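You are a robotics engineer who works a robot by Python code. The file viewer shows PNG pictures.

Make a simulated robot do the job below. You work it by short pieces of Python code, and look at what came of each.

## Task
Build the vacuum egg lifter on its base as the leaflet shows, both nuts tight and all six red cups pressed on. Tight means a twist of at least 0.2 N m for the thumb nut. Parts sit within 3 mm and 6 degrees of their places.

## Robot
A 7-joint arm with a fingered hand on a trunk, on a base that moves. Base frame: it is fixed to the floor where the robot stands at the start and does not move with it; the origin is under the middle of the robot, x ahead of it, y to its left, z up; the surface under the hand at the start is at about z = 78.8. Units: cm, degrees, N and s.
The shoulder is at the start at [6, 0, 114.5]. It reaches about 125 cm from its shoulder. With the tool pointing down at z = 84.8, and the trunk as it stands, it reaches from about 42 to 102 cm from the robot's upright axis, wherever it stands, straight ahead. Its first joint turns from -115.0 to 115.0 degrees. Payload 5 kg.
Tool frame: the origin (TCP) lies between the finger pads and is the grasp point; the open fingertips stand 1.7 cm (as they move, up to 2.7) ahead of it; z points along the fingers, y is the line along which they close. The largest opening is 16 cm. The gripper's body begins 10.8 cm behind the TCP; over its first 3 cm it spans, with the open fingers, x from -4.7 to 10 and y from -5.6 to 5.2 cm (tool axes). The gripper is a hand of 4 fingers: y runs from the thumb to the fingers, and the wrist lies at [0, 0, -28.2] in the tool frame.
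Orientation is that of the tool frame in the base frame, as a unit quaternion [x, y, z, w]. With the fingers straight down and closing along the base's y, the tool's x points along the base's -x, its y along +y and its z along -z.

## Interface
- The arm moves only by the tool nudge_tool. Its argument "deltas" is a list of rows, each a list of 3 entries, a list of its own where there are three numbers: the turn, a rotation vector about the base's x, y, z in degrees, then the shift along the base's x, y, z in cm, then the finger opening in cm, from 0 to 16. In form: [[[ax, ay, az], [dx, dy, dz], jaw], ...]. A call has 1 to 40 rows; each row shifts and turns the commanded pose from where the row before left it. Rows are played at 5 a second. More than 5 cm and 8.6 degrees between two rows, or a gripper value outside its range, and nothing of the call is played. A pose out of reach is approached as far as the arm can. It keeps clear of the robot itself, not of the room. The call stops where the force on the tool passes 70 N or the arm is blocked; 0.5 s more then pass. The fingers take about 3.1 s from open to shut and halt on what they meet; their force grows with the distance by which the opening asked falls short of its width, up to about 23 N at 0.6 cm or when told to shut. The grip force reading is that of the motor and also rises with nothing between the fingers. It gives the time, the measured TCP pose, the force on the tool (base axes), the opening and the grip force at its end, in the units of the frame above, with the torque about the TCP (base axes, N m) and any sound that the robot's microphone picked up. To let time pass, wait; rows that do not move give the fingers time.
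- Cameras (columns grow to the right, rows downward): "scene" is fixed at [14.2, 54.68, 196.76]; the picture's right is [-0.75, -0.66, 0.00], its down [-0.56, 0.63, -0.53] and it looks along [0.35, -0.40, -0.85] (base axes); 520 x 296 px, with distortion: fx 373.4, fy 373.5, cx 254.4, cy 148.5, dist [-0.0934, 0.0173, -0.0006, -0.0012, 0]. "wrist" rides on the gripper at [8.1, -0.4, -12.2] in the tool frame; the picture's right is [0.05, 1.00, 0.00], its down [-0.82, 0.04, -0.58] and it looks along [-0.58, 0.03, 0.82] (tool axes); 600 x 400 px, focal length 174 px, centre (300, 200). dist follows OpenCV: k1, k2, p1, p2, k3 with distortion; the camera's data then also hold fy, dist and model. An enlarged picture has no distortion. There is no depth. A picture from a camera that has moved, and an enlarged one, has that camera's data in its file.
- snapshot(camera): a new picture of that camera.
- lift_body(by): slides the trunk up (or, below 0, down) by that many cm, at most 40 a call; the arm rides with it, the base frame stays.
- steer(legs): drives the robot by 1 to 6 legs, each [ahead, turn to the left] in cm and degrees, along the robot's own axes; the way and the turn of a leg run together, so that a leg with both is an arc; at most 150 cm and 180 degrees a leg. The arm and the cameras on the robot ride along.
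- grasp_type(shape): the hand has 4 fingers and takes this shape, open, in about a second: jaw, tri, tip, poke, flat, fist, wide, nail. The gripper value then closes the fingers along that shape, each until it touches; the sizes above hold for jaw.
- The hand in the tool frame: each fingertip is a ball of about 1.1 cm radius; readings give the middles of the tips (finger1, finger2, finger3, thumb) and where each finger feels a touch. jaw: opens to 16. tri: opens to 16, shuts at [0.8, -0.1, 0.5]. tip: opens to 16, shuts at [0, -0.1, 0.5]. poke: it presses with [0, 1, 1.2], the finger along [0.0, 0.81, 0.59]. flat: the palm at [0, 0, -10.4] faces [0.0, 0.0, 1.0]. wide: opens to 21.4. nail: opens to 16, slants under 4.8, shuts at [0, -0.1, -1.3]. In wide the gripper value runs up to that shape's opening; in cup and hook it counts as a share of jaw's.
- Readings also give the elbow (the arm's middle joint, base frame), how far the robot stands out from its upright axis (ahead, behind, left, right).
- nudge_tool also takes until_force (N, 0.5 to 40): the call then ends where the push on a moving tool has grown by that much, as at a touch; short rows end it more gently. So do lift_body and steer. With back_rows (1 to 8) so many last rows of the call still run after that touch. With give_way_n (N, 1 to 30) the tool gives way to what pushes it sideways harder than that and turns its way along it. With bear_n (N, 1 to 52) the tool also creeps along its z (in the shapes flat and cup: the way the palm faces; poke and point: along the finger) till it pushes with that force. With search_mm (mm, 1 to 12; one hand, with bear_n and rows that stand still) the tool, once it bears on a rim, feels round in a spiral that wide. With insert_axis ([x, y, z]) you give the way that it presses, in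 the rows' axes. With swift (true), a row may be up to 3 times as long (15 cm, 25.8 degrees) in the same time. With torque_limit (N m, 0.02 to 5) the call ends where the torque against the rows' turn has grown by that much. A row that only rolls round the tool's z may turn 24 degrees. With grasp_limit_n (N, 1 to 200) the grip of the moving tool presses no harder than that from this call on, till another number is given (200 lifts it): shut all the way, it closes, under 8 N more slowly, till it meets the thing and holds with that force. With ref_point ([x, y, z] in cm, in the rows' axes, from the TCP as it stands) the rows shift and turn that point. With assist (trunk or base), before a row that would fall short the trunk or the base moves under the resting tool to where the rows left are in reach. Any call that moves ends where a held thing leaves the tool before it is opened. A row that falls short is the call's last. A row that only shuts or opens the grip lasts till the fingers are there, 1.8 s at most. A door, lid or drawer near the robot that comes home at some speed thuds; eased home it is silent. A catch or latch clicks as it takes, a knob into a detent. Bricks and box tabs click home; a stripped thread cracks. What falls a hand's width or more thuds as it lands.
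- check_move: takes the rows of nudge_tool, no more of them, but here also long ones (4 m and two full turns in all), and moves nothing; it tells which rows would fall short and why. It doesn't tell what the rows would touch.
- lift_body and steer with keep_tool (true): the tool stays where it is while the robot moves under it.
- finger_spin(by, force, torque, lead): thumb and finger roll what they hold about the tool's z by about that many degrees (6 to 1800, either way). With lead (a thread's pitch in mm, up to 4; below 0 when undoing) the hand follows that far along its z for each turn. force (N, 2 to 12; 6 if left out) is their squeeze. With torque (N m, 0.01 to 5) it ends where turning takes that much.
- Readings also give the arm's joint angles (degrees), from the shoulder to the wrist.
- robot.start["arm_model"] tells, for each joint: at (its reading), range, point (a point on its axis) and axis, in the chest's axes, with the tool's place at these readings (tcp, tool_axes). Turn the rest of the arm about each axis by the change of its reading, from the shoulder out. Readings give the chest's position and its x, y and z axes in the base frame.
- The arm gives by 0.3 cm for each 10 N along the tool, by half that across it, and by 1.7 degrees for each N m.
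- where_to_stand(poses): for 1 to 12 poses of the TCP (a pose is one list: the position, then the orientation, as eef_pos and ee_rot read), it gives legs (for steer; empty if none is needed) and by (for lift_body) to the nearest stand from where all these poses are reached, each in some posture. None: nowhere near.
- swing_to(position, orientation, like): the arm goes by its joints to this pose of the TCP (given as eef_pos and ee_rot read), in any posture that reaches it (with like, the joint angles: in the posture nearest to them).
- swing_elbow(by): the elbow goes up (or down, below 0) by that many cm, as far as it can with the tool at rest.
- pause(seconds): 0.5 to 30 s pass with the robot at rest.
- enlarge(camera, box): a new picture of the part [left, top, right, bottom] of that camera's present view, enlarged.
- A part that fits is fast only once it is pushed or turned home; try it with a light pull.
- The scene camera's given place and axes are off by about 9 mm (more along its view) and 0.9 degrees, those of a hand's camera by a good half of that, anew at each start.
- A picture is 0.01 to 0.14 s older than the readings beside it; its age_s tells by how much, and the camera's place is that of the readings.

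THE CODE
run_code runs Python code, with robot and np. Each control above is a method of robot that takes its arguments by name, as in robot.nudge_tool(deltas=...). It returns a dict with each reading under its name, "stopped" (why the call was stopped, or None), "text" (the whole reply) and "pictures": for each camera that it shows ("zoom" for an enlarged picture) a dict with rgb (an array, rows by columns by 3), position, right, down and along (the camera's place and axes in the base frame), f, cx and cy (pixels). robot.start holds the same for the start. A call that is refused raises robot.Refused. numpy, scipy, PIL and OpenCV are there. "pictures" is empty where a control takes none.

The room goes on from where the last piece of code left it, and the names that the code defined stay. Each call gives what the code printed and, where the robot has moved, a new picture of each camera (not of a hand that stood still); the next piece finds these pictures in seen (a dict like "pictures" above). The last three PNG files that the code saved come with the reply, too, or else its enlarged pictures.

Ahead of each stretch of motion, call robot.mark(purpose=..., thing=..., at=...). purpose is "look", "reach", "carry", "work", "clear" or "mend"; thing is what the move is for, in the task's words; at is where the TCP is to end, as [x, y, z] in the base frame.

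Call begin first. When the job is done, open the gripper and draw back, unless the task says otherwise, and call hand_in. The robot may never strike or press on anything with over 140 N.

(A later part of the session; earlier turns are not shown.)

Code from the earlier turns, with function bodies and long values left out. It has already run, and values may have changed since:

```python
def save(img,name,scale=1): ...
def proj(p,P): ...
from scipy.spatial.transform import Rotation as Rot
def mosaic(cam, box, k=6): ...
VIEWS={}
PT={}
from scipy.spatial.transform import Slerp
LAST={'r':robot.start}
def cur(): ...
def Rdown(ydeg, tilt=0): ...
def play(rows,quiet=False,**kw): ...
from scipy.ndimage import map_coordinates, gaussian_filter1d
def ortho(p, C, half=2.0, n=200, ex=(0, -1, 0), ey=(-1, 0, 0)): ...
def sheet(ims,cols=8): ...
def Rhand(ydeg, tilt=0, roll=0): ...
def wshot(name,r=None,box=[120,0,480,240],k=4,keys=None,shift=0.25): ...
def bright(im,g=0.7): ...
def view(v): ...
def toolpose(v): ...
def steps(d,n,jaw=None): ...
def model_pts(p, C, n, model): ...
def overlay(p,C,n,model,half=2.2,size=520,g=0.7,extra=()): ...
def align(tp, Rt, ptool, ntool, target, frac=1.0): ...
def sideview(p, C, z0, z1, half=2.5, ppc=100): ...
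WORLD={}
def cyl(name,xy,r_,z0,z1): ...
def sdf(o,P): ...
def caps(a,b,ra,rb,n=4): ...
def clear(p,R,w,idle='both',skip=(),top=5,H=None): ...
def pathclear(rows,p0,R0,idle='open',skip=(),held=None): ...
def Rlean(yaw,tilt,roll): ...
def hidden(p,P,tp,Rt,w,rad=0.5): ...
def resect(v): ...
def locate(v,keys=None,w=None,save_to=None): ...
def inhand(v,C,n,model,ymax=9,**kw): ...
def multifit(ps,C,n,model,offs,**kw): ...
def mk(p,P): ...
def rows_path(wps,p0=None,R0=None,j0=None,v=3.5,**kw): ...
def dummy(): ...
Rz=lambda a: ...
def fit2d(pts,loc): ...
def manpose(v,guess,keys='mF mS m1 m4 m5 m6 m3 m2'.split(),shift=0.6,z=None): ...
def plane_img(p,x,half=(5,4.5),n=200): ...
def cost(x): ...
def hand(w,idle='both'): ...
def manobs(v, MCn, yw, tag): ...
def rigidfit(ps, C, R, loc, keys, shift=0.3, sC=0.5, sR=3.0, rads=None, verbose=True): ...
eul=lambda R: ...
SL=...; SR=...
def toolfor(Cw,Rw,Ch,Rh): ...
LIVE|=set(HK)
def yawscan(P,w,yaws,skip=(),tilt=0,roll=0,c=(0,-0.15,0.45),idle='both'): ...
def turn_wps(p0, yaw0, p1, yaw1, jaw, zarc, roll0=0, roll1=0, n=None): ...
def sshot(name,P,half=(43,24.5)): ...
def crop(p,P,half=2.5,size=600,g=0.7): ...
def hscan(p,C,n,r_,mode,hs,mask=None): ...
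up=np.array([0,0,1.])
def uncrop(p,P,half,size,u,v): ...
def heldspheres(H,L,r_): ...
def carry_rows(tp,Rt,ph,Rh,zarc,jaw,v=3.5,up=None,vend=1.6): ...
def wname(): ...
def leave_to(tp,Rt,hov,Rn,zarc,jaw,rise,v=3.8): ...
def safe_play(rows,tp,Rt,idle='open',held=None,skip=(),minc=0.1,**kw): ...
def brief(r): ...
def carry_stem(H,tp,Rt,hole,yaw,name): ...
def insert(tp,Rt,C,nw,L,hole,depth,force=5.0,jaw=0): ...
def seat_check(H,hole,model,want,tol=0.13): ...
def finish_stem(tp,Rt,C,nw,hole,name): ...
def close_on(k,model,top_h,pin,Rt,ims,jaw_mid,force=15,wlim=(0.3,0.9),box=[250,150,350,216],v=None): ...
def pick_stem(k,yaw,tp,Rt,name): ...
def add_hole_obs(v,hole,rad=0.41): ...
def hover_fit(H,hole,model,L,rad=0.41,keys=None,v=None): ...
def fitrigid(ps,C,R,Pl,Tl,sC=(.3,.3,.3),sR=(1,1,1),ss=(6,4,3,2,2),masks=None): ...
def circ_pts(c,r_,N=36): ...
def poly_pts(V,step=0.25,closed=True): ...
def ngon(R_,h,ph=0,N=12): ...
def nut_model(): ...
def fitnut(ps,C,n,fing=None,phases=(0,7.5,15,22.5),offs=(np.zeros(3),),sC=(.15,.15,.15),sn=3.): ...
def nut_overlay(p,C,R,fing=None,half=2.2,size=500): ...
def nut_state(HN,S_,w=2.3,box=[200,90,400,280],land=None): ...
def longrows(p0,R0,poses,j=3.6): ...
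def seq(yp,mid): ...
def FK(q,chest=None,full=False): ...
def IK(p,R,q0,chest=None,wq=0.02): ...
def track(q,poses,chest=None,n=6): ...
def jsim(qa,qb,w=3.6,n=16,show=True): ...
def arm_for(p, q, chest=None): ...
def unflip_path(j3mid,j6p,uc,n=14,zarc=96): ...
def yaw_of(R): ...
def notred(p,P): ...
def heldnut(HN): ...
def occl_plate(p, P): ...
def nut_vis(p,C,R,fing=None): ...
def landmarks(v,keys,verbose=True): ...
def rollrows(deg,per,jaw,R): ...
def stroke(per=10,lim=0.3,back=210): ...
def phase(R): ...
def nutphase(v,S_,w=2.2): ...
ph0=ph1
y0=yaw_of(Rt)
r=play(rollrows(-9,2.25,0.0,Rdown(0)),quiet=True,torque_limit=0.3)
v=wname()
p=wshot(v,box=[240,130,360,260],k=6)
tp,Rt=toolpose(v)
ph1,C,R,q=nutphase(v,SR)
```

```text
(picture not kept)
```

```python
cyl('nutR',SR,1.3,87.6,89.1);cyl('nutL',SL,1.3,87.6,89.1)
robot.mark(purpose='clear',thing='right thumb nut',at=(tp+[0,0,3]).round(1).tolist())
Rn=Rdown(-158);pn=np.array([SL[0],SL[1],89.0])
first=[[[0,0,0.6],[0,0,0.05],2.6],[[0,0,0.6],[0,0,0.2],3.1]]
R_=Rot.from_rotvec([0,0,np.radians(1.2)]).as_matrix()@Rt
rows=first+leave_to(tp+[0,0,0.25],R_,pn+[0,0,1.0],Rn,93.0,3.3,2.6)
for r_ in rows[2:]: r_[2]=min(3.3,max(r_[2],3.1))
robot.mark(purpose='reach',thing='left thumb nut, final twist',at=pn.round(1).tolist())
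print(pathclear(rows,tp,Rt,'open'))
r=safe_play(rows,tp,Rt,'open',skip=('nutR','st_m6_s'),minc=0.05);brief(r);print(r['joint angles'])
v=wname();p=wshot(v,box=[240,130,360,260],k=6);tp,Rt=toolpose(v)
ph0,C,R,q=nutphase(v,SL,3.3);print(tp,C,q,(C-tp)@Rt)
save(nut_overlay(p,C,R,(tp,Rt,3.3),3.5,600),'a.png')
```

```text
[(-0.31, ('fingertip', 'nutR'), 0), (-0.11, ('thumbtip', 'nutR'), 0), (0.11, ('fingertip', 'nutL'), 13), (0.22, ('thumbtip', 'plate'), 0), (0.3, ('thumbtip', 'nutL'), 13), (0.5, ('fingertip', 'plate'), 0)]
14 [(0.11, ('fingertip', 'nutL'), 13), (0.22, ('thumbtip', 'plate'), 0), (0.3, ('thumbtip', 'nutL'), 13)] every row is in reach
{'t': 480.9, 'eef_pos': [61.07, 10.94, 90.0], 'wrist_force': [1.3, -0.3, -0.4], 'width': 3.4, 'gripper_force': 0.1}
[-42.9, 37.0, -39.2, 119.2, 39.2, 37.0, 135.4]
[61.108 10.841 90.015] [61.035 10.879 89.109] 0.7017543859649122 [-0.062  0.057  0.906]
at 481 s; pictures: scene, wrist, a.png
```

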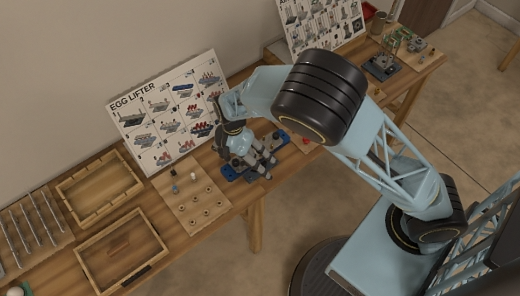

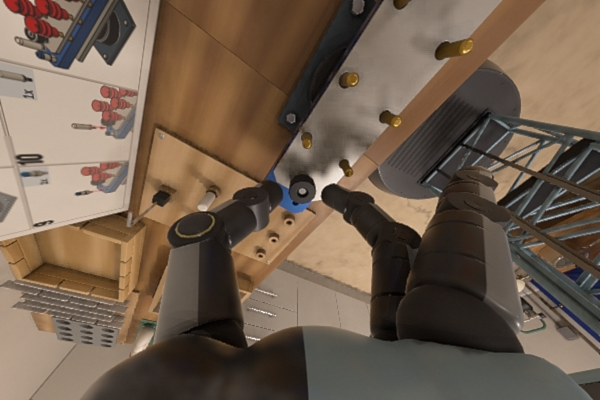

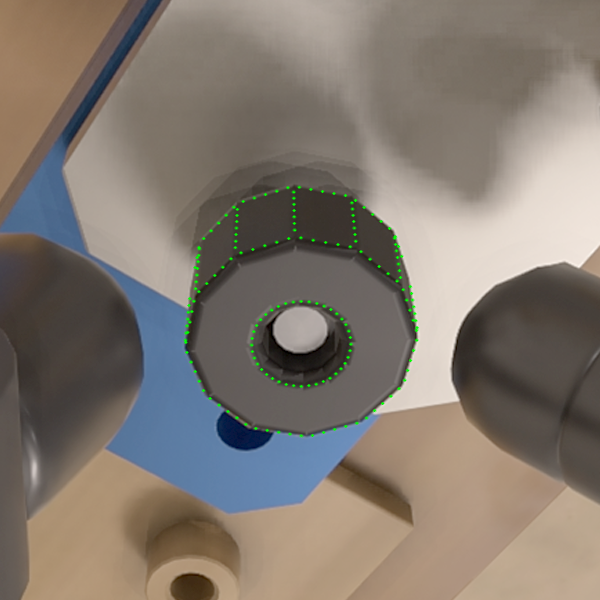

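```python
d=np.array([C[0],C[1],88.98])-tp
r=play([[[0,0,0],(d*0.6).tolist(),3.2],[[0,0,0],(d*0.4).tolist(),2.9]],quiet=True);print(r['torque'])
robot.mark(purpose='work',thing='left thumb nut, tighten',at=(tp+d).round(1).tolist())
r=play([[[0,0,0],[0,0,0],0.0]],quiet=True,grasp_limit_n=200);brief(r);print(r['torque']);tq0=r['torque'][2]
y0=yaw_of(cur()[1])
r=play(rollrows(-15,2.5,0.0,Rdown(0)),quiet=True,torque_limit=float(np.clip(0.4-tq0,0.2,0.5)));brief(r);print(r['torque'])
v=wname();p=wshot(v,box=[240,130,360,260],k=6);tp,Rt=toolpose(v)
ph1,C,R,q=nutphase(v,SL)
print('hand turned',(y0-yaw_of(Rt))%360,'nut turned (mod 30)',(ph0-ph1+5)%30-5,q,C,yaw_of(Rt));dummy()
```

```text
[-0.03, -0.02, 0.01]
{'t': 483.1, 'eef_pos': [61.03, 10.93, 88.74], 'wrist_force': [1.0, 0.6, 0.6], 'mean force': [-0.01, -0.27, -0.16], 'width': 1.93, 'gripper_force': 22.8, 'touch': [None, [0.03, 1.15, 0.62], None, [0.0, -1.2, 0.35]]}
[0.01, 0.0, -0.01]
{'t': 485.4, 'eef_pos': [61.03, 10.97, 88.75], 'wrist_force': [1.5, -3.0, 0.1], 'width': 1.93, 'gripper_force': 23.4, 'touch': [None, [-0.15, 1.19, 0.59], None, [0.07, -1.22, 0.37]]}
[-0.08, 0.02, 0.25]
hand turned 14.67135685327625 nut turned (mod 30) 7.325265550626995 0.6709677419354839 [61.038 10.792 89.181] -173.32263741490996
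at 485 s; pictures: scene, wrist, a.png
```

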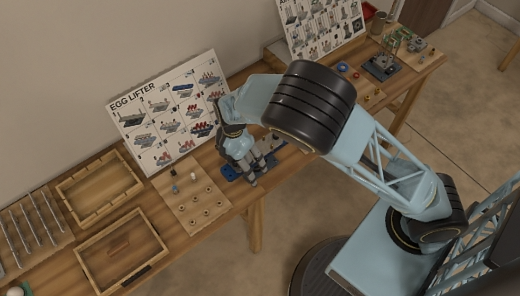

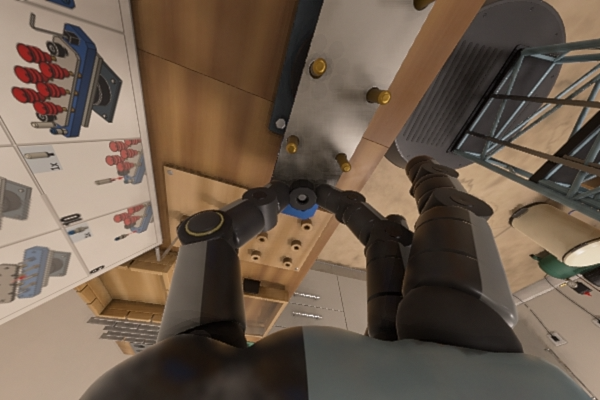

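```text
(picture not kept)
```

```python
ph0=ph1;y0=yaw_of(Rt)
r=play(rollrows(-30,3.0,0.0,Rdown(0)),quiet=True,torque_limit=0.22);brief(r);print(r['torque'])
v=wname();p=wshot(v,box=[240,130,360,260],k=6);tp,Rt=toolpose(v)
ph1,C,R,q=nutphase(v,SL)
print('hand turned',(y0-yaw_of(Rt))%360,'nut turned (mod 30)',(ph0-ph1)%30,q,C,yaw_of(Rt),tp);dummy()
```

```text
{'t': 487.7, 'eef_pos': [61.05, 10.98, 88.76], 'wrist_force': [2.4, -2.5, 0.9], 'width': 1.93, 'gripper_force': 22.5, 'touch': [None, [-0.11, 1.22, 0.65], None, [0.19, -1.23, 0.45]]}
[-0.05, 0.04, 0.39]
hand turned 29.683116602989116 nut turned (mod 30) 25.5414385087181 0.6709677419354839 [61.026 10.902 89.009] 156.99424598210095 [61.051 10.915 88.752]
at 488 s; pictures: scene, wrist, a.png
```

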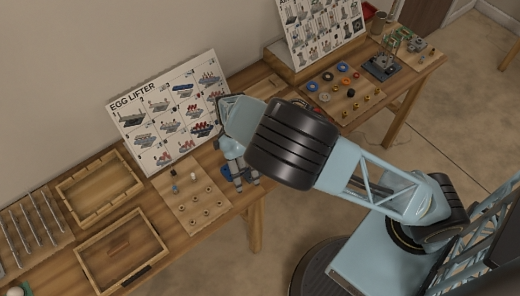

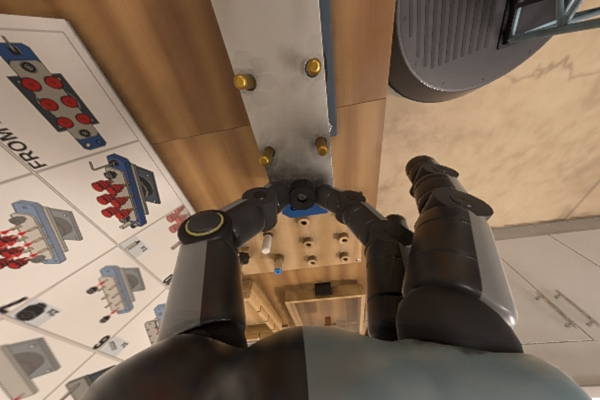

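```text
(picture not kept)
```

```python
CUP=[('c',0,1.55,'all'),('c',-0.66,0.29,'all'),('c',-1.1,1.47,'front'),('c',-1.85,1.47,'front')]
ims=[]
for k,vv in (('c1','W75'),('c2','W75'),('c2','W76'),('c3','W76'),('c2','W78'),('c3','S76')):
    try:
        ims.append(overlay(view(vv),PT[k]+[0,0,0.66],up,CUP+[('c',-3.45,0.87,'front')],2.6,520,g=0.6))
    except Exception as e: print(k,vv,e)
save(sheet(ims,3),'a.png')
print([k for k in VIEWS][-22:])
save(sheet([sideview(view('W82'),PT['c1'],78.5,84,2.5,110),sideview(view('W82'),PT['c4'],78.5,84,2.5,110)]),'b.png')
```

```text
['W83', 'S83', 'W84', 'S84', 'W85', 'S85', 'W86', 'S86', 'W87', 'S87', 'W88', 'S88', 'W89', 'W90', 'W91', 'W92', 'W93', 'W94', 'W95', 'W96', 'W97', 'W98']
at 488 s; pictures: a.png, b.png
```

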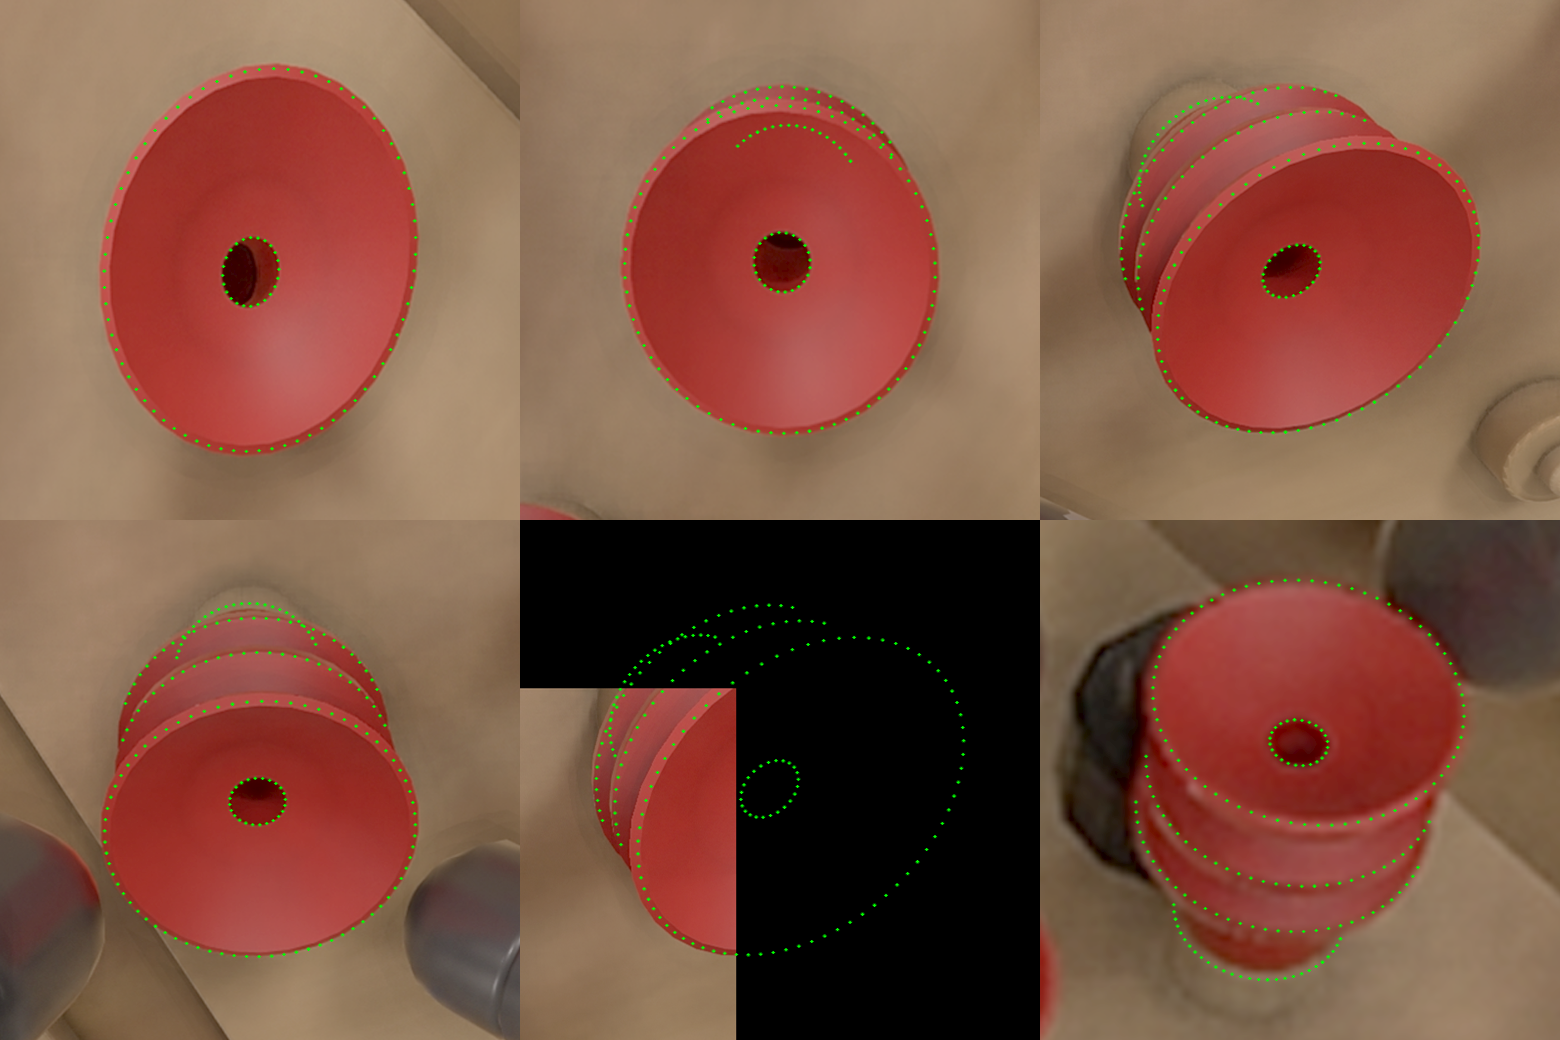

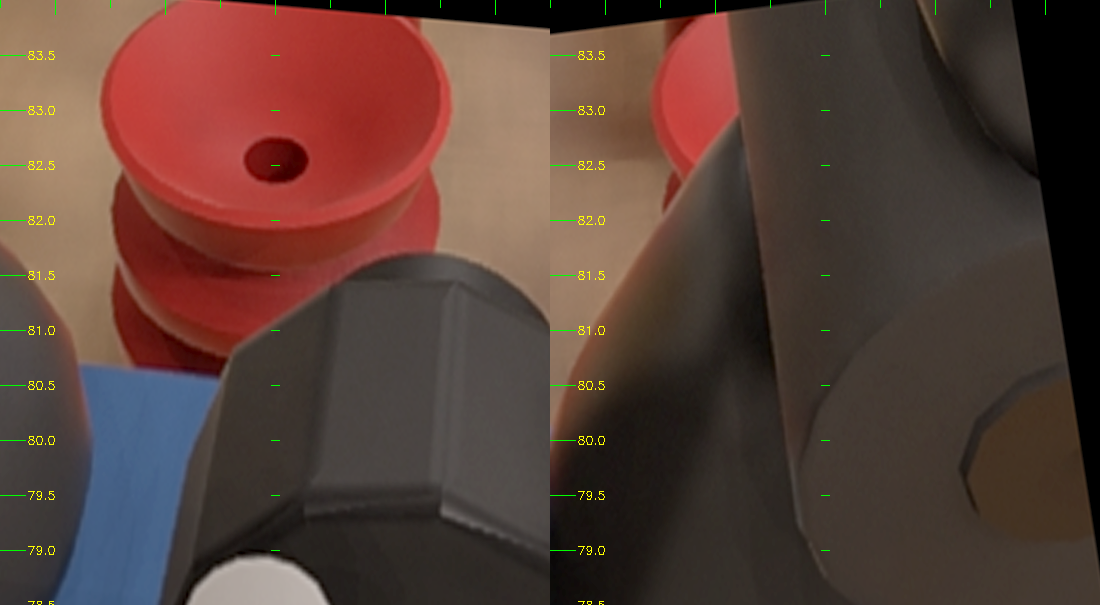

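```python
def edge_score(p,C,m):
    P,T=model_pts(p,C,up,[m]);uv=proj(p,P);t=proj(p,P+0.01*T)-uv;t/=np.linalg.norm(t,axis=1)[:,None];n=np.stack([-t[:,1],t[:,0]],1)
    im=p['rgb'].astype(np.float32)
    g=lambda q:np.stack([map_coordinates(im[...,c],[q[:,1]-.5,q[:,0]-.5],order=1) for c in range(3)],1)
    return np.minimum(np.linalg.norm(g(uv+0.7*n)-g(uv-0.7*n),axis=1),25).mean()
VS=[('c1','W75'),('c2','W75'),('c2','W76'),('c3','W76'),('c5','W75'),('c6','W75'),('c6','W76')]
def scan(hs,rs,mode):
    Z=np.array([[np.mean([edge_score(view(vv),PT[k]+[0,0,.66],('c',h,r_,mode)) for k,vv in VS]) for r_ in rs] for h in hs]);i,j=np.unravel_index(Z.argmax(),Z.shape);return round(hs[i],2),round(rs[j],2),round(Z.max(),1)
print('rim',scan(np.arange(-.25,.1,.03),np.arange(1.55,1.66,.015),'all'),'lip',scan(np.arange(-.15,.12,.03),np.arange(1.42,1.54,.015),'front'))
VS=[('c2','W76'),('c3','W76'),('c3','W77')]
print('b1',scan(np.arange(-1.3,-.9,.04),np.arange(1.38,1.56,.02),'front'),'b2',scan(np.arange(-2.1,-1.6,.04),np.arange(1.38,1.56,.02),'front'))
PINC=np.array([0,-0.12,0.5])
for k in ('c4','c5','c6','c3','c2','c1'):
    gone=['c4','c5','c6','c3','c2','c1'];gone=gone[:gone.index(k)+1];sk=tuple(gone+[g+'n' for g in gone])
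    print(k,yawscan(np.r_[PT[k][:2],82.62],4.0,range(-160,-119,5),skip=sk,roll=2.5,c=PINC))
order=['m1','m2','m3','m4','m5','m6']
for k in order:
    print(k,yawscan(np.r_[PT['top_'+k][:2],90.9],3.8,range(-160,-119,5),skip=('st_'+k+'_s',),roll=2.5,c=PINC));cyl('cup_'+k,PT['top_'+k],1.59,89,91.55)
for k in order: WORLD.pop('cup_'+k)
```

```text
code142:5: RuntimeWarning: Mean of empty slice.
  return np.minimum(np.linalg.norm(g(uv+0.7*n)-g(uv-0.7*n),axis=1),25).mean()
numpy/_core/_methods.py:144: RuntimeWarning: invalid value encountered in divide
  ret = ret.dtype.type(ret / rcount)
rim (np.float64(-0.07), np.float64(1.59), np.float32(24.5)) lip (np.float64(-0.15), np.float64(1.42), np.float32(nan))
b1 (np.float64(-1.06), np.float64(1.5), np.float32(17.0)) b2 (np.float64(-1.86), np.float64(1.48), np.float32(18.3))
c4 -160:1.08 -155:1.33 -150:1.52 -145:1.22 -140:0.94 -135:0.64 -130:-0.16 -125:-0.92 -120:-1.27
c5 -160:1.08 -155:1.33 -150:1.56 -145:1.25 -140:0.95 -135:0.65 -130:0.36 -125:0.09 -120:-0.16
c6 -160:0.99 -155:1.24 -150:1.52 -145:1.8 -140:1.45 -135:0.74 -130:0.14 -125:-0.12 -120:-0.12
c3 -160:0.14 -155:-0.06 -150:-0.02 -145:0.3 -140:0.68 -135:0.39 -130:0.12 -125:-0.12 -120:-0.35
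c2 -160:1.9 -155:1.63 -150:1.33 -145:1.04 -140:0.74 -135:0.46 -130:0.19 -125:-0.06 -120:-0.29
c1 -160:2.31 -155:2.3 -150:1.96 -145:1.65 -140:1.35 -135:1.06 -130:0.72 -125:0.42 -120:0.21
m1 -160:1.72 -155:1.89 -150:1.65 -145:1.37 -140:1.32 -135:1.51 -130:1.66 -125:1.36 -120:1.17
m2 -160:1.44 -155:1.18 -150:0.91 -145:0.62 -140:0.34 -135:0.06 -130:-0.21 -125:-0.47 -120:-0.7
m3 -160:1.12 -155:1.02 -150:0.91 -145:0.63 -140:0.34 -135:0.06 -130:-0.21 -125:-0.47 -120:-0.7
m4 -160:-0.64 -155:-0.36 -150:-0.08 -145:0.21 -140:0.3 -135:0.3 -130:0.31 -125:0.3 -120:0.3
m5 -160:-0.64 -155:-0.36 -150:-0.08 -145:0.21 -140:0.34 -135:0.06 -130:-0.21 -125:-0.47 -120:-0.7
m6 -160:-0.64 -155:-0.36 -150:-0.07 -145:0.21 -140:0.34 -135:0.06 -130:-0.21 -125:-0.47 -120:-0.7
at 488 s; pictures: none, as the robot has not moved
```

```python
CUP=[('c',-0.07,1.59,'all'),('c',-0.66,0.29,'all'),('c',-1.06,1.5,'front'),('c',-1.86,1.48,'front')]
CUPH=3.45
def cup_pose(k,yaw): 
    R=Rhand(yaw,0,2.5);return np.r_[PT[k][:2],82.64]-R@PINC,R
def goto_cup(k,yaw,tp,Rt,first,zarc,rise,skip=()):
    pg,Rg=cup_pose(k,yaw);hov=pg+[0,0,2.0];p0=tp+np.sum([f_[1] for f_ in first],0) if first else tp
    j0=LAST['jaw'];LAST['jaw']=first[-1][2] if first else j0
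    rows=first+leave_to(p0,Rt,hov,Rg,zarc,4.0,rise);LAST['jaw']=j0
    robot.mark(purpose='reach',thing='red cup',at=pg.round(1).tolist())
    r=safe_play(rows,tp,Rt,'open',skip=skip,minc=0.1)
    v=wname();p=wshot(v,box=[250,130,350,230],k=6);tp,Rt=toolpose(v)
    C,n,q=multifit(p,np.r_[PT[k][:2],83.25],up,CUP,[np.array([a,b,0]) for a in (-.12,0,.12) for b in (-.12,0,.12)],sn=1,sC=(.3,.3,.05),ss=(4,3,2))
    print(k,'cup seen',C-np.r_[PT[k][:2],83.25],n,round(q,2),'tcp-hov',tp-hov,r['joint angles'])
    im=overlay(p,C,n,CUP,2.8,400)
    if q<0.55 or np.linalg.norm(C[:2]-PT[k][:2])>0.5: save(im,'a.png');raise RuntimeError('cup not where expected')
    return tp,Rt,C-[0,0,0.61]-Rt@PINC-tp,im
robot.mark(purpose='clear',thing='left thumb nut',at=(tp+[0,0,3]).round(1).tolist())
first=[[[0,0,0],[0,0,0.05],2.7],[[0,0,0],[0,0,0.25],3.2]]
tp,Rt,d,im=goto_cup('c4',-147,tp,Rt,first,94.0,2.8,skip=('nutL','plate'));print(d);save(im,'a.png')
```

```text
15 [(0.64, ('fingertip', 'studL'), 0), (0.71, ('thumbtip', 'c4'), 14), (0.84, ('thumbtip', 'studL'), 0)] every row is in reach
c4 cup seen [-0.025  0.038 -0.108] [ 0.005 -0.002  1.   ] 0.93 tcp-hov [-0.041 -0.024  0.117] [-16.4, 39.0, -41.5, 129.7, 49.7, 30.5, 83.4]
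[ 0.016  0.062 -2.225]
at 492 s; pictures: scene, wrist, a.png
```

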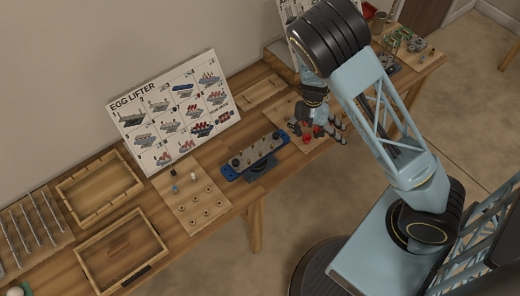

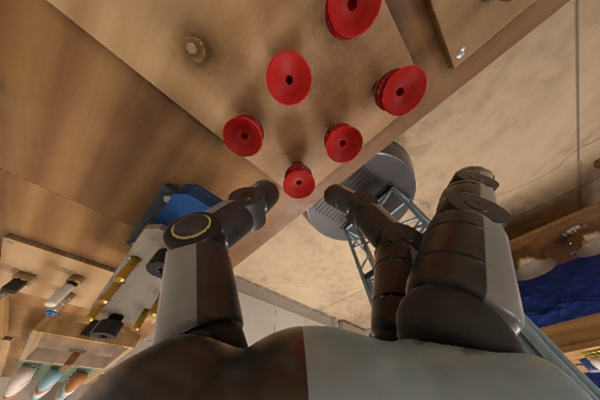

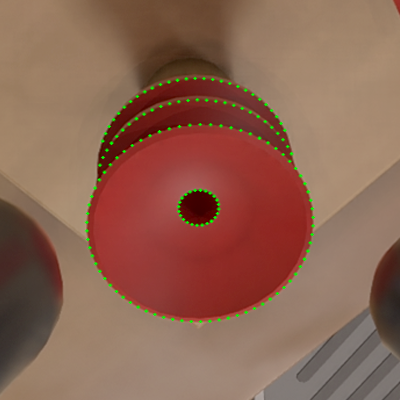

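```python
def grab_cup(k,d,force=15):
    rows=[[[0,0,0],[float(d[0]),float(d[1]),float(d[2]*0.42)],4.0],[[0,0,0],[0,0,float(d[2]*0.38)],3.9],[[0,0,0],[0,0,float(d[2]*0.2)],3.6]]
    r=play(rows,quiet=True)
    r=play([[[0,0,0],[0,0,0],0.0]],quiet=True,grasp_limit_n=force);brief(r)
    WORLD.pop(k,None);WORLD.pop(k+'n',None);cyl(k+'peg',PT[k],0.75,78.8,80.6);LIVE.discard(k)
    return r
r=grab_cup('c4',d)
robot.mark(purpose='carry',thing='red cup',at=[62.5,6.8,91.5])
r=play([[[0,0,0],[0,0,z],0.0] for z in (0.3,0.6,0.7)],quiet=True);brief(r);print(r['fingertips'])
v=wname();p=wshot(v,box=[250,130,350,230],k=6);tp,Rt=toolpose(v);s=sshot('S'+v[1:],tp)
C,n,q=multifit([p,s],tp+Rt@PINC+[0,0,.61],up,CUP,[np.array([a,b,c]) for a in (-.12,0,.12) for b in (-.12,0,.12) for c in (0,)],sn=4,sC=(.3,.3,.2),ss=(4,3,2))
HC=((C-tp)@Rt,n@Rt);print(HC,q,n)
save(sheet([overlay(p,C,n,CUP,3.2,600),overlay(s,C,n,CUP+[('c',-3.45,0.8,'front')],4,600)]),'a.png')
```

```text
{'t': 494.1, 'eef_pos': [51.05, -16.23, 83.19], 'wrist_force': [-0.2, 1.1, 0.7], 'mean force': [0.19, 0.08, -0.12], 'width': 2.51, 'gripper_force': 15.0, 'touch': [None, [0.13, 1.56, 0.47], None, [0.01, -1.48, 0.45]]}
{'t': 495.1, 'eef_pos': [50.97, -16.2, 84.68], 'wrist_force': [0.2, -0.1, -1.1], 'width': 2.54, 'gripper_force': 14.9, 'touch': [None, [0.13, 1.52, 0.47], None, [-0.04, -1.51, 0.35]]}
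[[2.96, 9.71, 0.41], [0.08, 2.28, 0.57], [-2.92, 9.58, 0.41], [0.02, -2.52, 0.46]]
(array([ 0.063,  0.058, -0.16 ]), array([ 0.009,  0.06 , -0.998])) 0.7229299363057324 [-0.007 -0.017  1.   ]
at 495 s; pictures: scene, wrist, a.png
```

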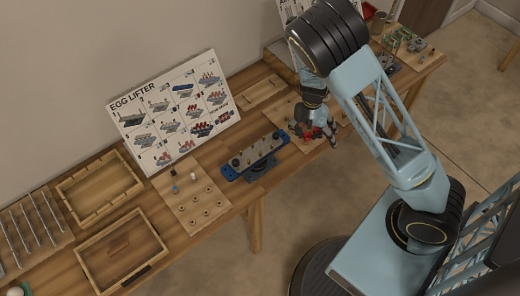

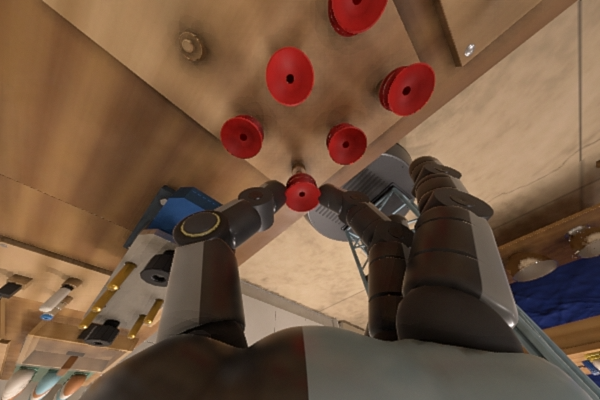

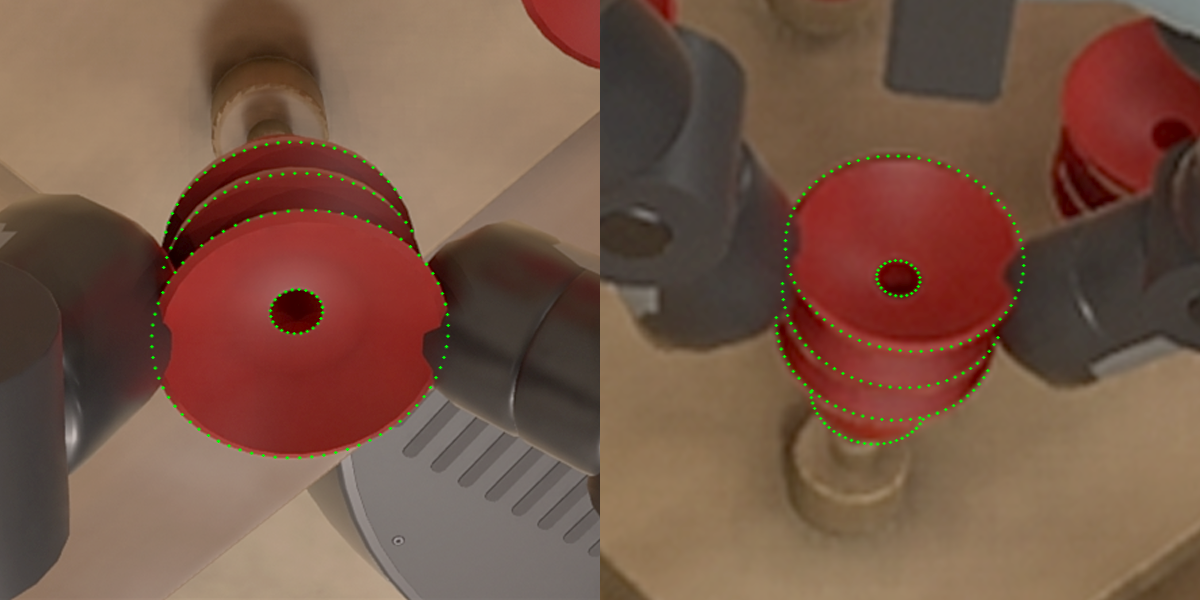

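```python
TOPS=['top_m1','top_m2','top_m3','top_m4','top_m5','top_m6'];CAPPED=set()
def heldcup(HC): return (2.6,[list(HC[0]-HC[1]*0.9)+[1.6],list(HC[0]-HC[1]*1.7)+[1.5],list(HC[0]-HC[1]*2.7)+[0.87]])
def carry_cup(m,HC,tp,Rt,yaw,zarc,via=None):
    ph,Rh=align(tp,Rhand(yaw,0,2.5),HC[0]-CUPH*HC[1],HC[1],PT['top_'+m]+[0,0,0.55])
    sl_=Slerp([0,1],Rot.from_matrix([Rt,Rh]));d=ph-tp
    a=tp+[0,0,1.6];b=tp+d*0.12;b[2]=zarc-3.0;c=tp+d*0.42;c[2]=zarc;e=tp+d*0.9;e[2]=max(zarc-0.3,ph[2]+0.7)
    if via is not None: c[:2]+=via;e[:2]+=np.array(via)*0.4
    W_=[(a,Rt,0.0,2.0),(b,sl_(.2).as_matrix(),0.0),(c,sl_(.7).as_matrix(),0.0),(e,Rh,0.0),(ph+[0,0,0.5],Rh,0.0,2.0),(ph,Rh,0.0,1.0)]
    rows=rows_path(W_,p0=tp,R0=Rt,v=3.6,round_=0.2)
    robot.mark(purpose='carry',thing='red cup',at=(ph-[0,0,1.4]).round(1).tolist())
    r=safe_play(rows,tp,Rt,'down',held=heldcup(HC),minc=0.15);brief(r)
    return r
def visible_tops(v,m,HCw):
    p=view(v);tp,Rt=toolpose(v);out=[]
    for k in TOPS:
        if k=='top_'+m or k[4:] in CAPPED: continue
        uv=proj(p,PT[k])[0]
        if not(40<uv[0]<p['rgb'].shape[1]-40 and 90<uv[1]<p['rgb'].shape[0]-40): continue
        if hidden(p,PT[k],tp,Rt,2.6): continue
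        L=PT[k]+(p['position']-PT[k])*np.linspace(0.02,0.6,60)[:,None]
        if np.linalg.norm(L-(HCw-[0,0,1.2]),axis=1).min()<2.3: continue
        if any(sdf(WORLD['cup_'+c],L).min()<0.5 for c in CAPPED): continue
        out.append(k)
    return out
def cup_state(m,HC,offs=((0,0,0),(.1,0,0),(-.1,0,0),(0,.1,0),(0,-.1,0)),marks=True):
    v=wname();p=wshot(v,box=[200,60,400,270],k=6);tp,Rt=toolpose(v);t0=tp.copy()
    ks=visible_tops(v,m,tp+Rt@HC[0]) if marks else []
    if ks: tp,Rt=landmarks(v,ks,True)
    p=view(v);s=sshot('S'+v[1:],tp)
    C,n,q=multifit([p,s],tp+Rt@HC[0],Rt@HC[1],CUP,[Rt@np.array(o) for o in offs],sn=3,sC=(.2,.2,.2),ss=(4,3,2))
    off=C-CUPH*n-PT['top_'+m]
    print(v,'marks',ks,'shift',tp-t0,'| in tool',(C-tp)@Rt,n@Rt,round(q,2),'| bottom-stem',off,'axis',n)
    ex=[(PT['top_'+m],up,[('s',-0.3,-2.2,0.39),('c',-2.23,0.39,'front')])]
    M=CUP+[('c',-3.45,0.8,'front')]
    return tp,Rt,C,n,off,[overlay(p,C,n,CUP,3.4,520,extra=ex),overlay(s,C,n,M,3.8,520,extra=ex)]
r=carry_cup('m1',HC,tp,Rt,-145,94.0)
tp,Rt,C,n,off,ims=cup_state('m1',HC);save(sheet(ims),'a.png')
```

```text
12 [(0.48, ('held', 'st_m1_s'), 11), (1.19, ('held', 'c4peg'), 0), (1.26, ('held', 'nutR'), 5)] every row is in reach
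{'t': 497.9, 'eef_pos': [62.41, 6.94, 92.93], 'wrist_force': [0.6, -0.6, 0.3], 'width': 2.54, 'gripper_force': 15.2, 'touch': [None, [0.08, 1.5, 0.5], None, [0.09, -1.55, 0.33]]}
top_m2 [-0.03 -0.04  0.  ] 0.91
top_m3 [-0.04  0.01  0.  ] 0.88
top_m5 [-0.01  0.02  0.  ] 0.82
W101 marks ['top_m2', 'top_m3', 'top_m5'] shift [ 0.035 -0.004  0.023] | in tool [ 0.081  0.057 -0.175] [ 0.009  0.06  -0.998] 0.7 | bottom-stem [-0.009  0.027  0.655] axis [-0.002 -0.003  1.   ]
at 498 s; pictures: scene, wrist, a.png
```

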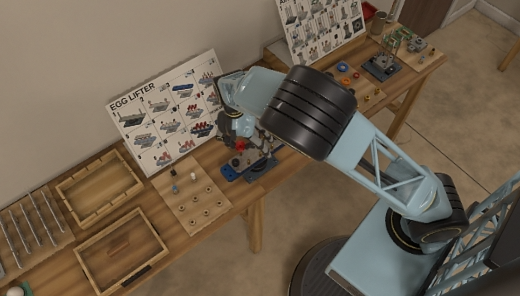

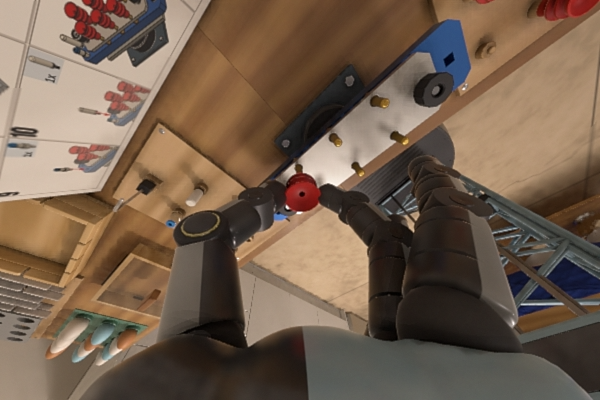

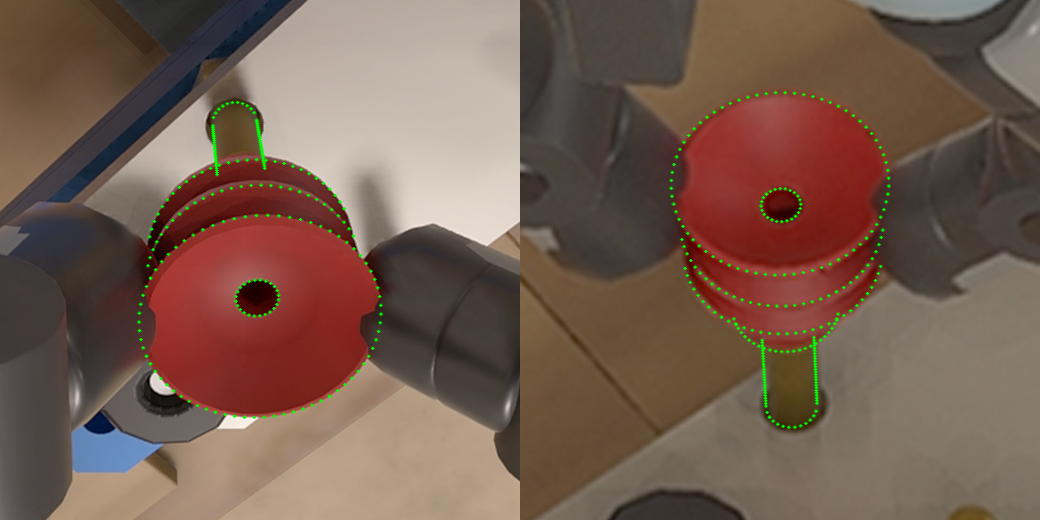

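```python
HC=((C-tp)@Rt,n@Rt);z0=LAST['r']['eef_pos'][2];gap=off[2]
robot.mark(purpose='work',thing='red cup, press onto its stem',at=(tp-[0,0,1.6]).round(1).tolist())
r=play([[[0,0,0],[float(-off[0]),float(-off[1]),-0.35],0.0]]+steps([0,0,-1.8],9,0.0),quiet=True,until_force=4.0);brief(r)
print('depth',z0-r['eef_pos'][2]-gap)
tp,Rt,C,n,off,ims=cup_state('m1',HC,offs=((0,0,0),(0,0,-.2),(0,0,-.4)));save(sheet(ims),'a.png')
```

```text
STOPPED: stopped in row 10: the force on the tool changed by as much as was asked; the commanded pose now lies on the row's line, as far along as the tool got
{'t': 500.6, 'eef_pos': [62.57, 6.87, 91.04], 'wrist_force': [-1.3, -0.3, 1.3], 'width': 2.56, 'gripper_force': 15.0, 'touch': [None, [0.12, 1.54, 0.54], None, [-0.07, -1.57, 0.4]], 'stopped': "stopped in row 10: the force on the tool changed by as much as was asked; the commanded pose now lies on the row's line, as far along as the tool got"}
depth 1.2349308681480125
top_m2 [ 0.03 -0.09  0.  ] 0.88
top_m5 [ 0.04 -0.02  0.  ] 0.8
W102 marks ['top_m2', 'top_m5'] shift [-0.014  0.054  0.016] | in tool [ 0.079  0.07  -0.195] [ 0.023  0.053 -0.998] 0.63 | bottom-stem [ 0.051 -0.02  -1.262] axis [ 0.013 -0.011  1.   ]
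at 501 s; pictures: scene, wrist, a.png
```

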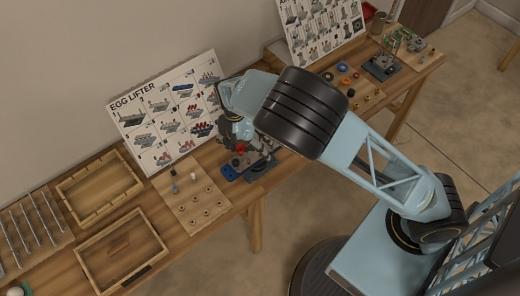

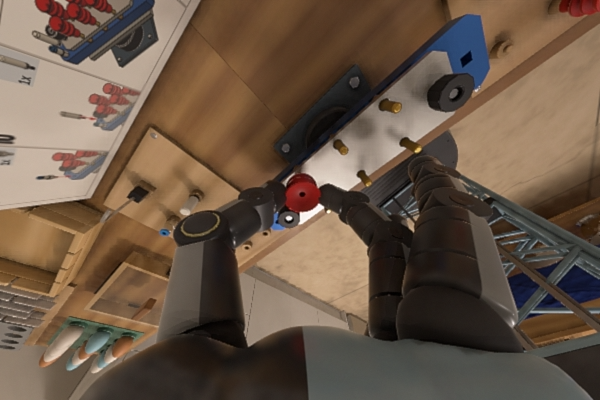

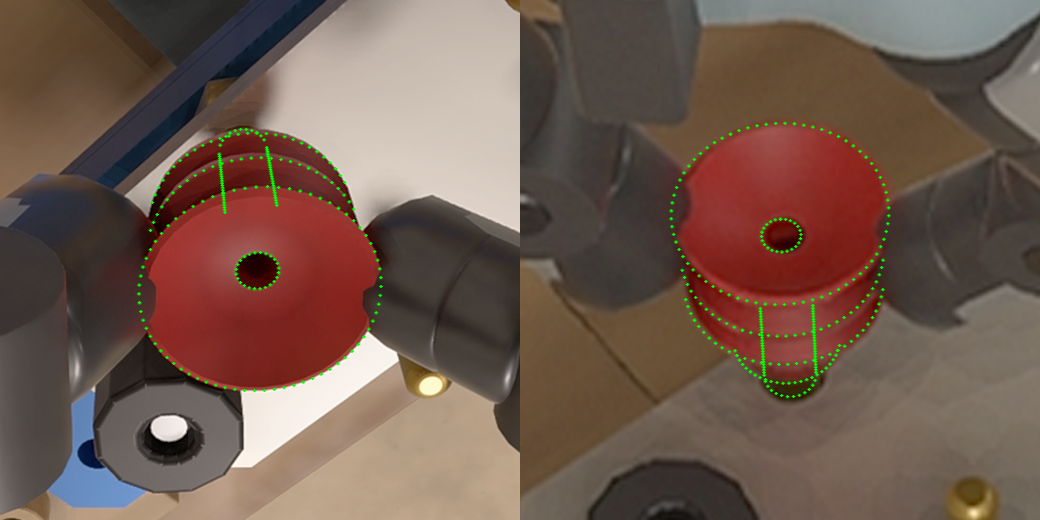

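```python
zb=r['eef_pos'][2]
r=play(steps([0,0,-1.1],11,0.0),quiet=False,until_force=15.0,grasp_limit_n=200)
print('further',zb-r['eef_pos'][2])
tp,Rt,C,n,off,ims=cup_state('m1',HC,offs=((0,0,0),(0,0,-.2),(0,0,-.4)));save(sheet(ims),'a.png')
```

```text
t: 502.9 | eef_pos: [62.58, 6.91, 90.99] | ee_rot: [0.886, -0.463, -0.01, 0.026] | wrist_force: [-0.3, -0.5, 3.4] | torque: [0.0, 0.03, 0.01] | width: 2.57 | gripper_force: 23.2 | fingertips: [[3.05, 9.51, 0.4], [0.06, 2.19, 0.58], [-3.06, 9.37, 0.48], [0.02, -2.46, 0.5]] | touch: [-, [-0.02, 1.48, 0.49], -, [-0.06, -1.53, 0.41]] | joint angles: [-45.3, 41.6, -48.1, 115.8, 41.3, 44.5, 117.2] | stopped in row 9: the force on the tool changed by as much as was asked; the commanded pose now lies on the row's line, as far along as the tool got
further 0.05000000000001137
top_m2 [ 0.03 -0.09  0.  ] 0.88
top_m5 [ 0.04 -0.03  0.  ] 0.82
W103 marks ['top_m2', 'top_m5'] shift [-0.017  0.057  0.018] | in tool [ 0.077  0.071 -0.234] [ 0.021  0.048 -0.999] 0.62 | bottom-stem [ 0.055  0.005 -1.271] axis [ 0.014 -0.006  1.   ]
at 503 s; pictures: scene, wrist, a.png
```

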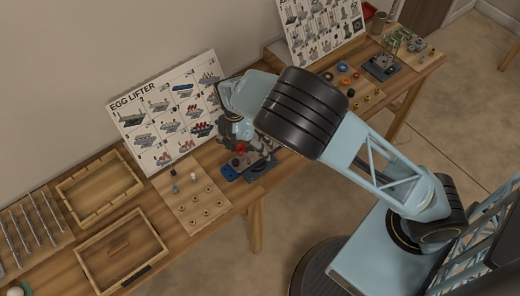

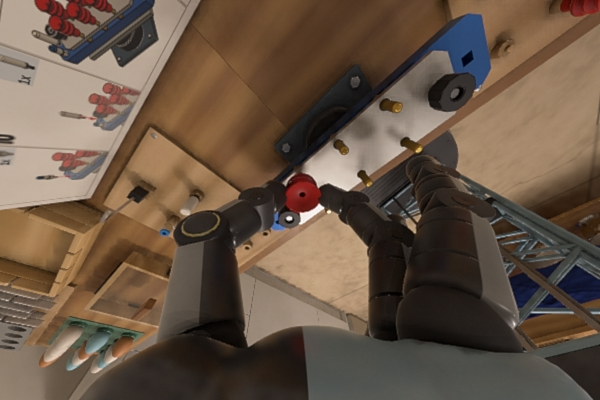

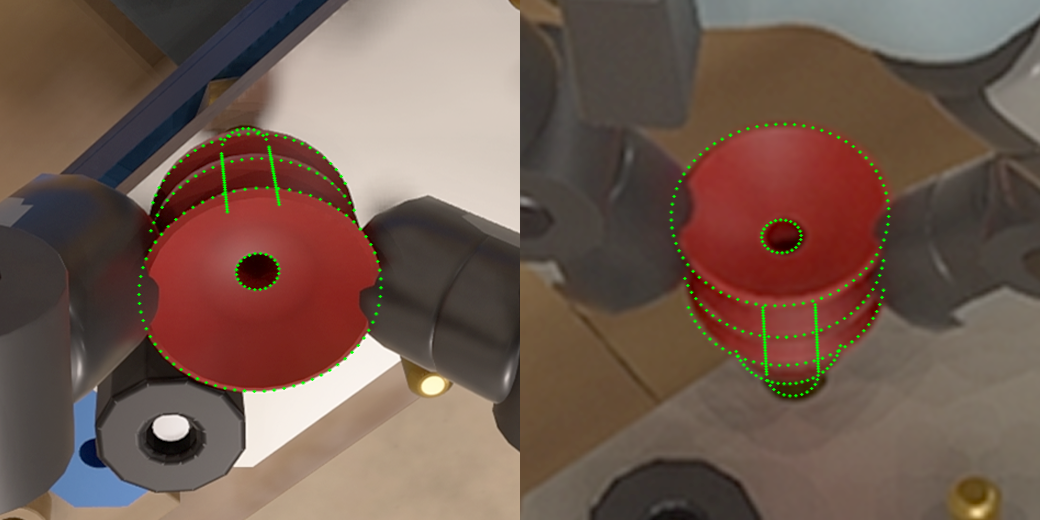

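```python
zb=r['eef_pos'][2]
r=play(steps([0,0,0.3],3,0.0)+[[[0,0,0],[0,0,0],0.0]]*3,quiet=True);brief(r);print('rose',r['eef_pos'][2]-zb)
tp,Rt,C,n,off,ims=cup_state('m1',HC,offs=((0,0,0),(0,0,-.2),(0,0,.2)));save(sheet(ims),'a.png')
```

```text
{'t': 504.1, 'eef_pos': [62.44, 6.9, 91.05], 'wrist_force': [0.1, 0.9, -3.1], 'mean force': [-0.26, -0.31, -2.41], 'width': 2.55, 'gripper_force': 23.0, 'touch': [None, [0.14, 1.56, 0.54], None, [0.01, -1.52, 0.35]]}
rose 0.060000000000002274
top_m2 [-0.02 -0.08  0.  ] 0.88
top_m5 [-0.01 -0.02  0.  ] 0.8
W104 marks ['top_m2', 'top_m5'] shift [0.01  0.042 0.   ] | in tool [ 0.099  0.054 -0.239] [ 0.015  0.055 -0.998] 0.71 | bottom-stem [ 0.007 -0.021 -1.27 ] axis [ 0.006 -0.007  1.   ]
at 504 s; pictures: scene, wrist, a.png
```

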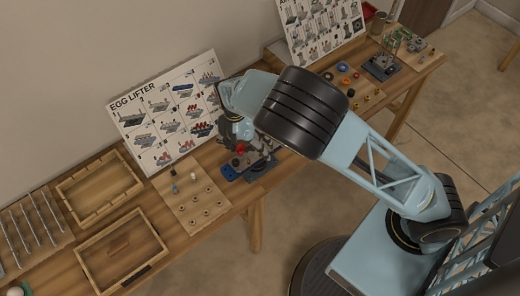

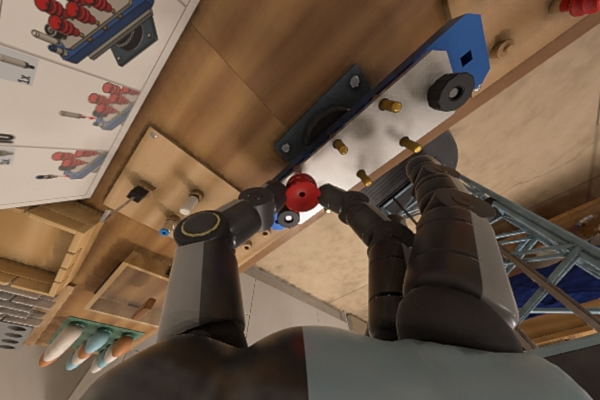

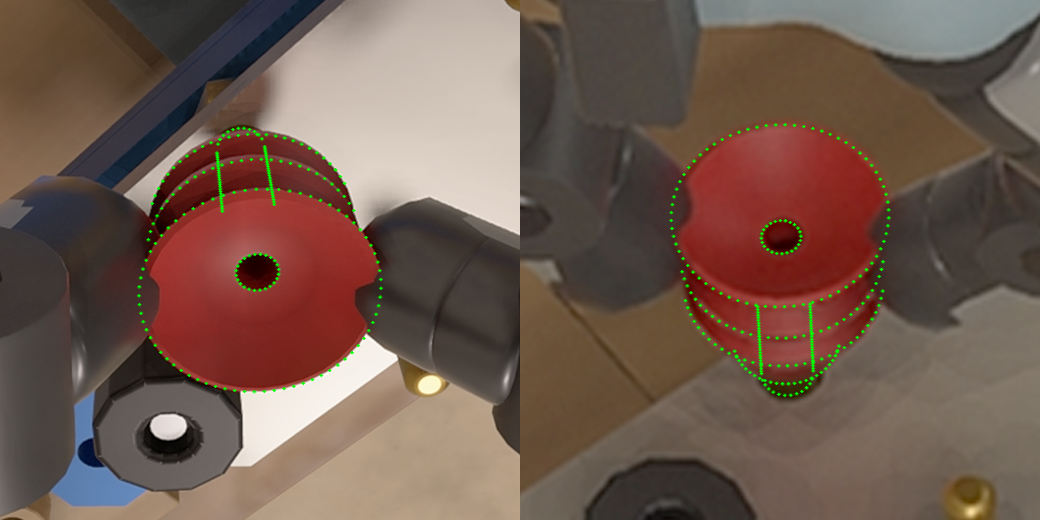

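```python
LF=WORLD['leaflet'];Lc,Lh,LR=LF[1],LF[2],LF[3]
def leafshot(p,cu,cv_,half,n=900):
    # cu: to the right, cv_: up the sheet, from its middle
    return ortho(p,Lc-LR[:,1]*cu+LR[:,2]*cv_,half,n,ex=-LR[:,1],ey=-LR[:,2])
best=[]
for k in VIEWS:
    if k[0]!='W': continue
    p_=view(k)
    for nm,(cu,cv_) in {'fin':(15.5,-1.5),'s9':(-15,-10),'s8':(5,-1.5)}.items():
        P=Lc-LR[:,1]*cu+LR[:,2]*cv_;d_=P-p_['position']
        if d_@p_['along']<3: continue
        uv=proj(p_,[P,P+LR[:,1],P+LR[:,2]])
        if 60<uv[0,0]<p_['rgb'].shape[1]-60 and 60<uv[0,1]<p_['rgb'].shape[0]-60: best.append((nm,round(float(min(np.linalg.norm(uv[1]-uv[0]),np.linalg.norm(uv[2]-uv[0]))),1),k))
print(sorted(best,key=lambda a:-a[1])[:20])
M=mosaic('wrist',[0,0,200,200],k=6);save(bright(M['rgb'],0.9),'a.png')
```

```text
[('fin', 41.5, 'W6'), ('fin', 21.2, 'W14'), ('s8', 18.8, 'W14'), ('s9', 13.6, 'W14'), ('fin', 12.0, 'W15'), ('s9', 11.8, 'W85'), ('s9', 11.8, 'W86'), ('s8', 11.5, 'W15'), ('s9', 10.2, 'W80'), ('s9', 10.1, 'W79'), ('s9', 8.8, 'W15')]
at 504 s; pictures: a.png
```

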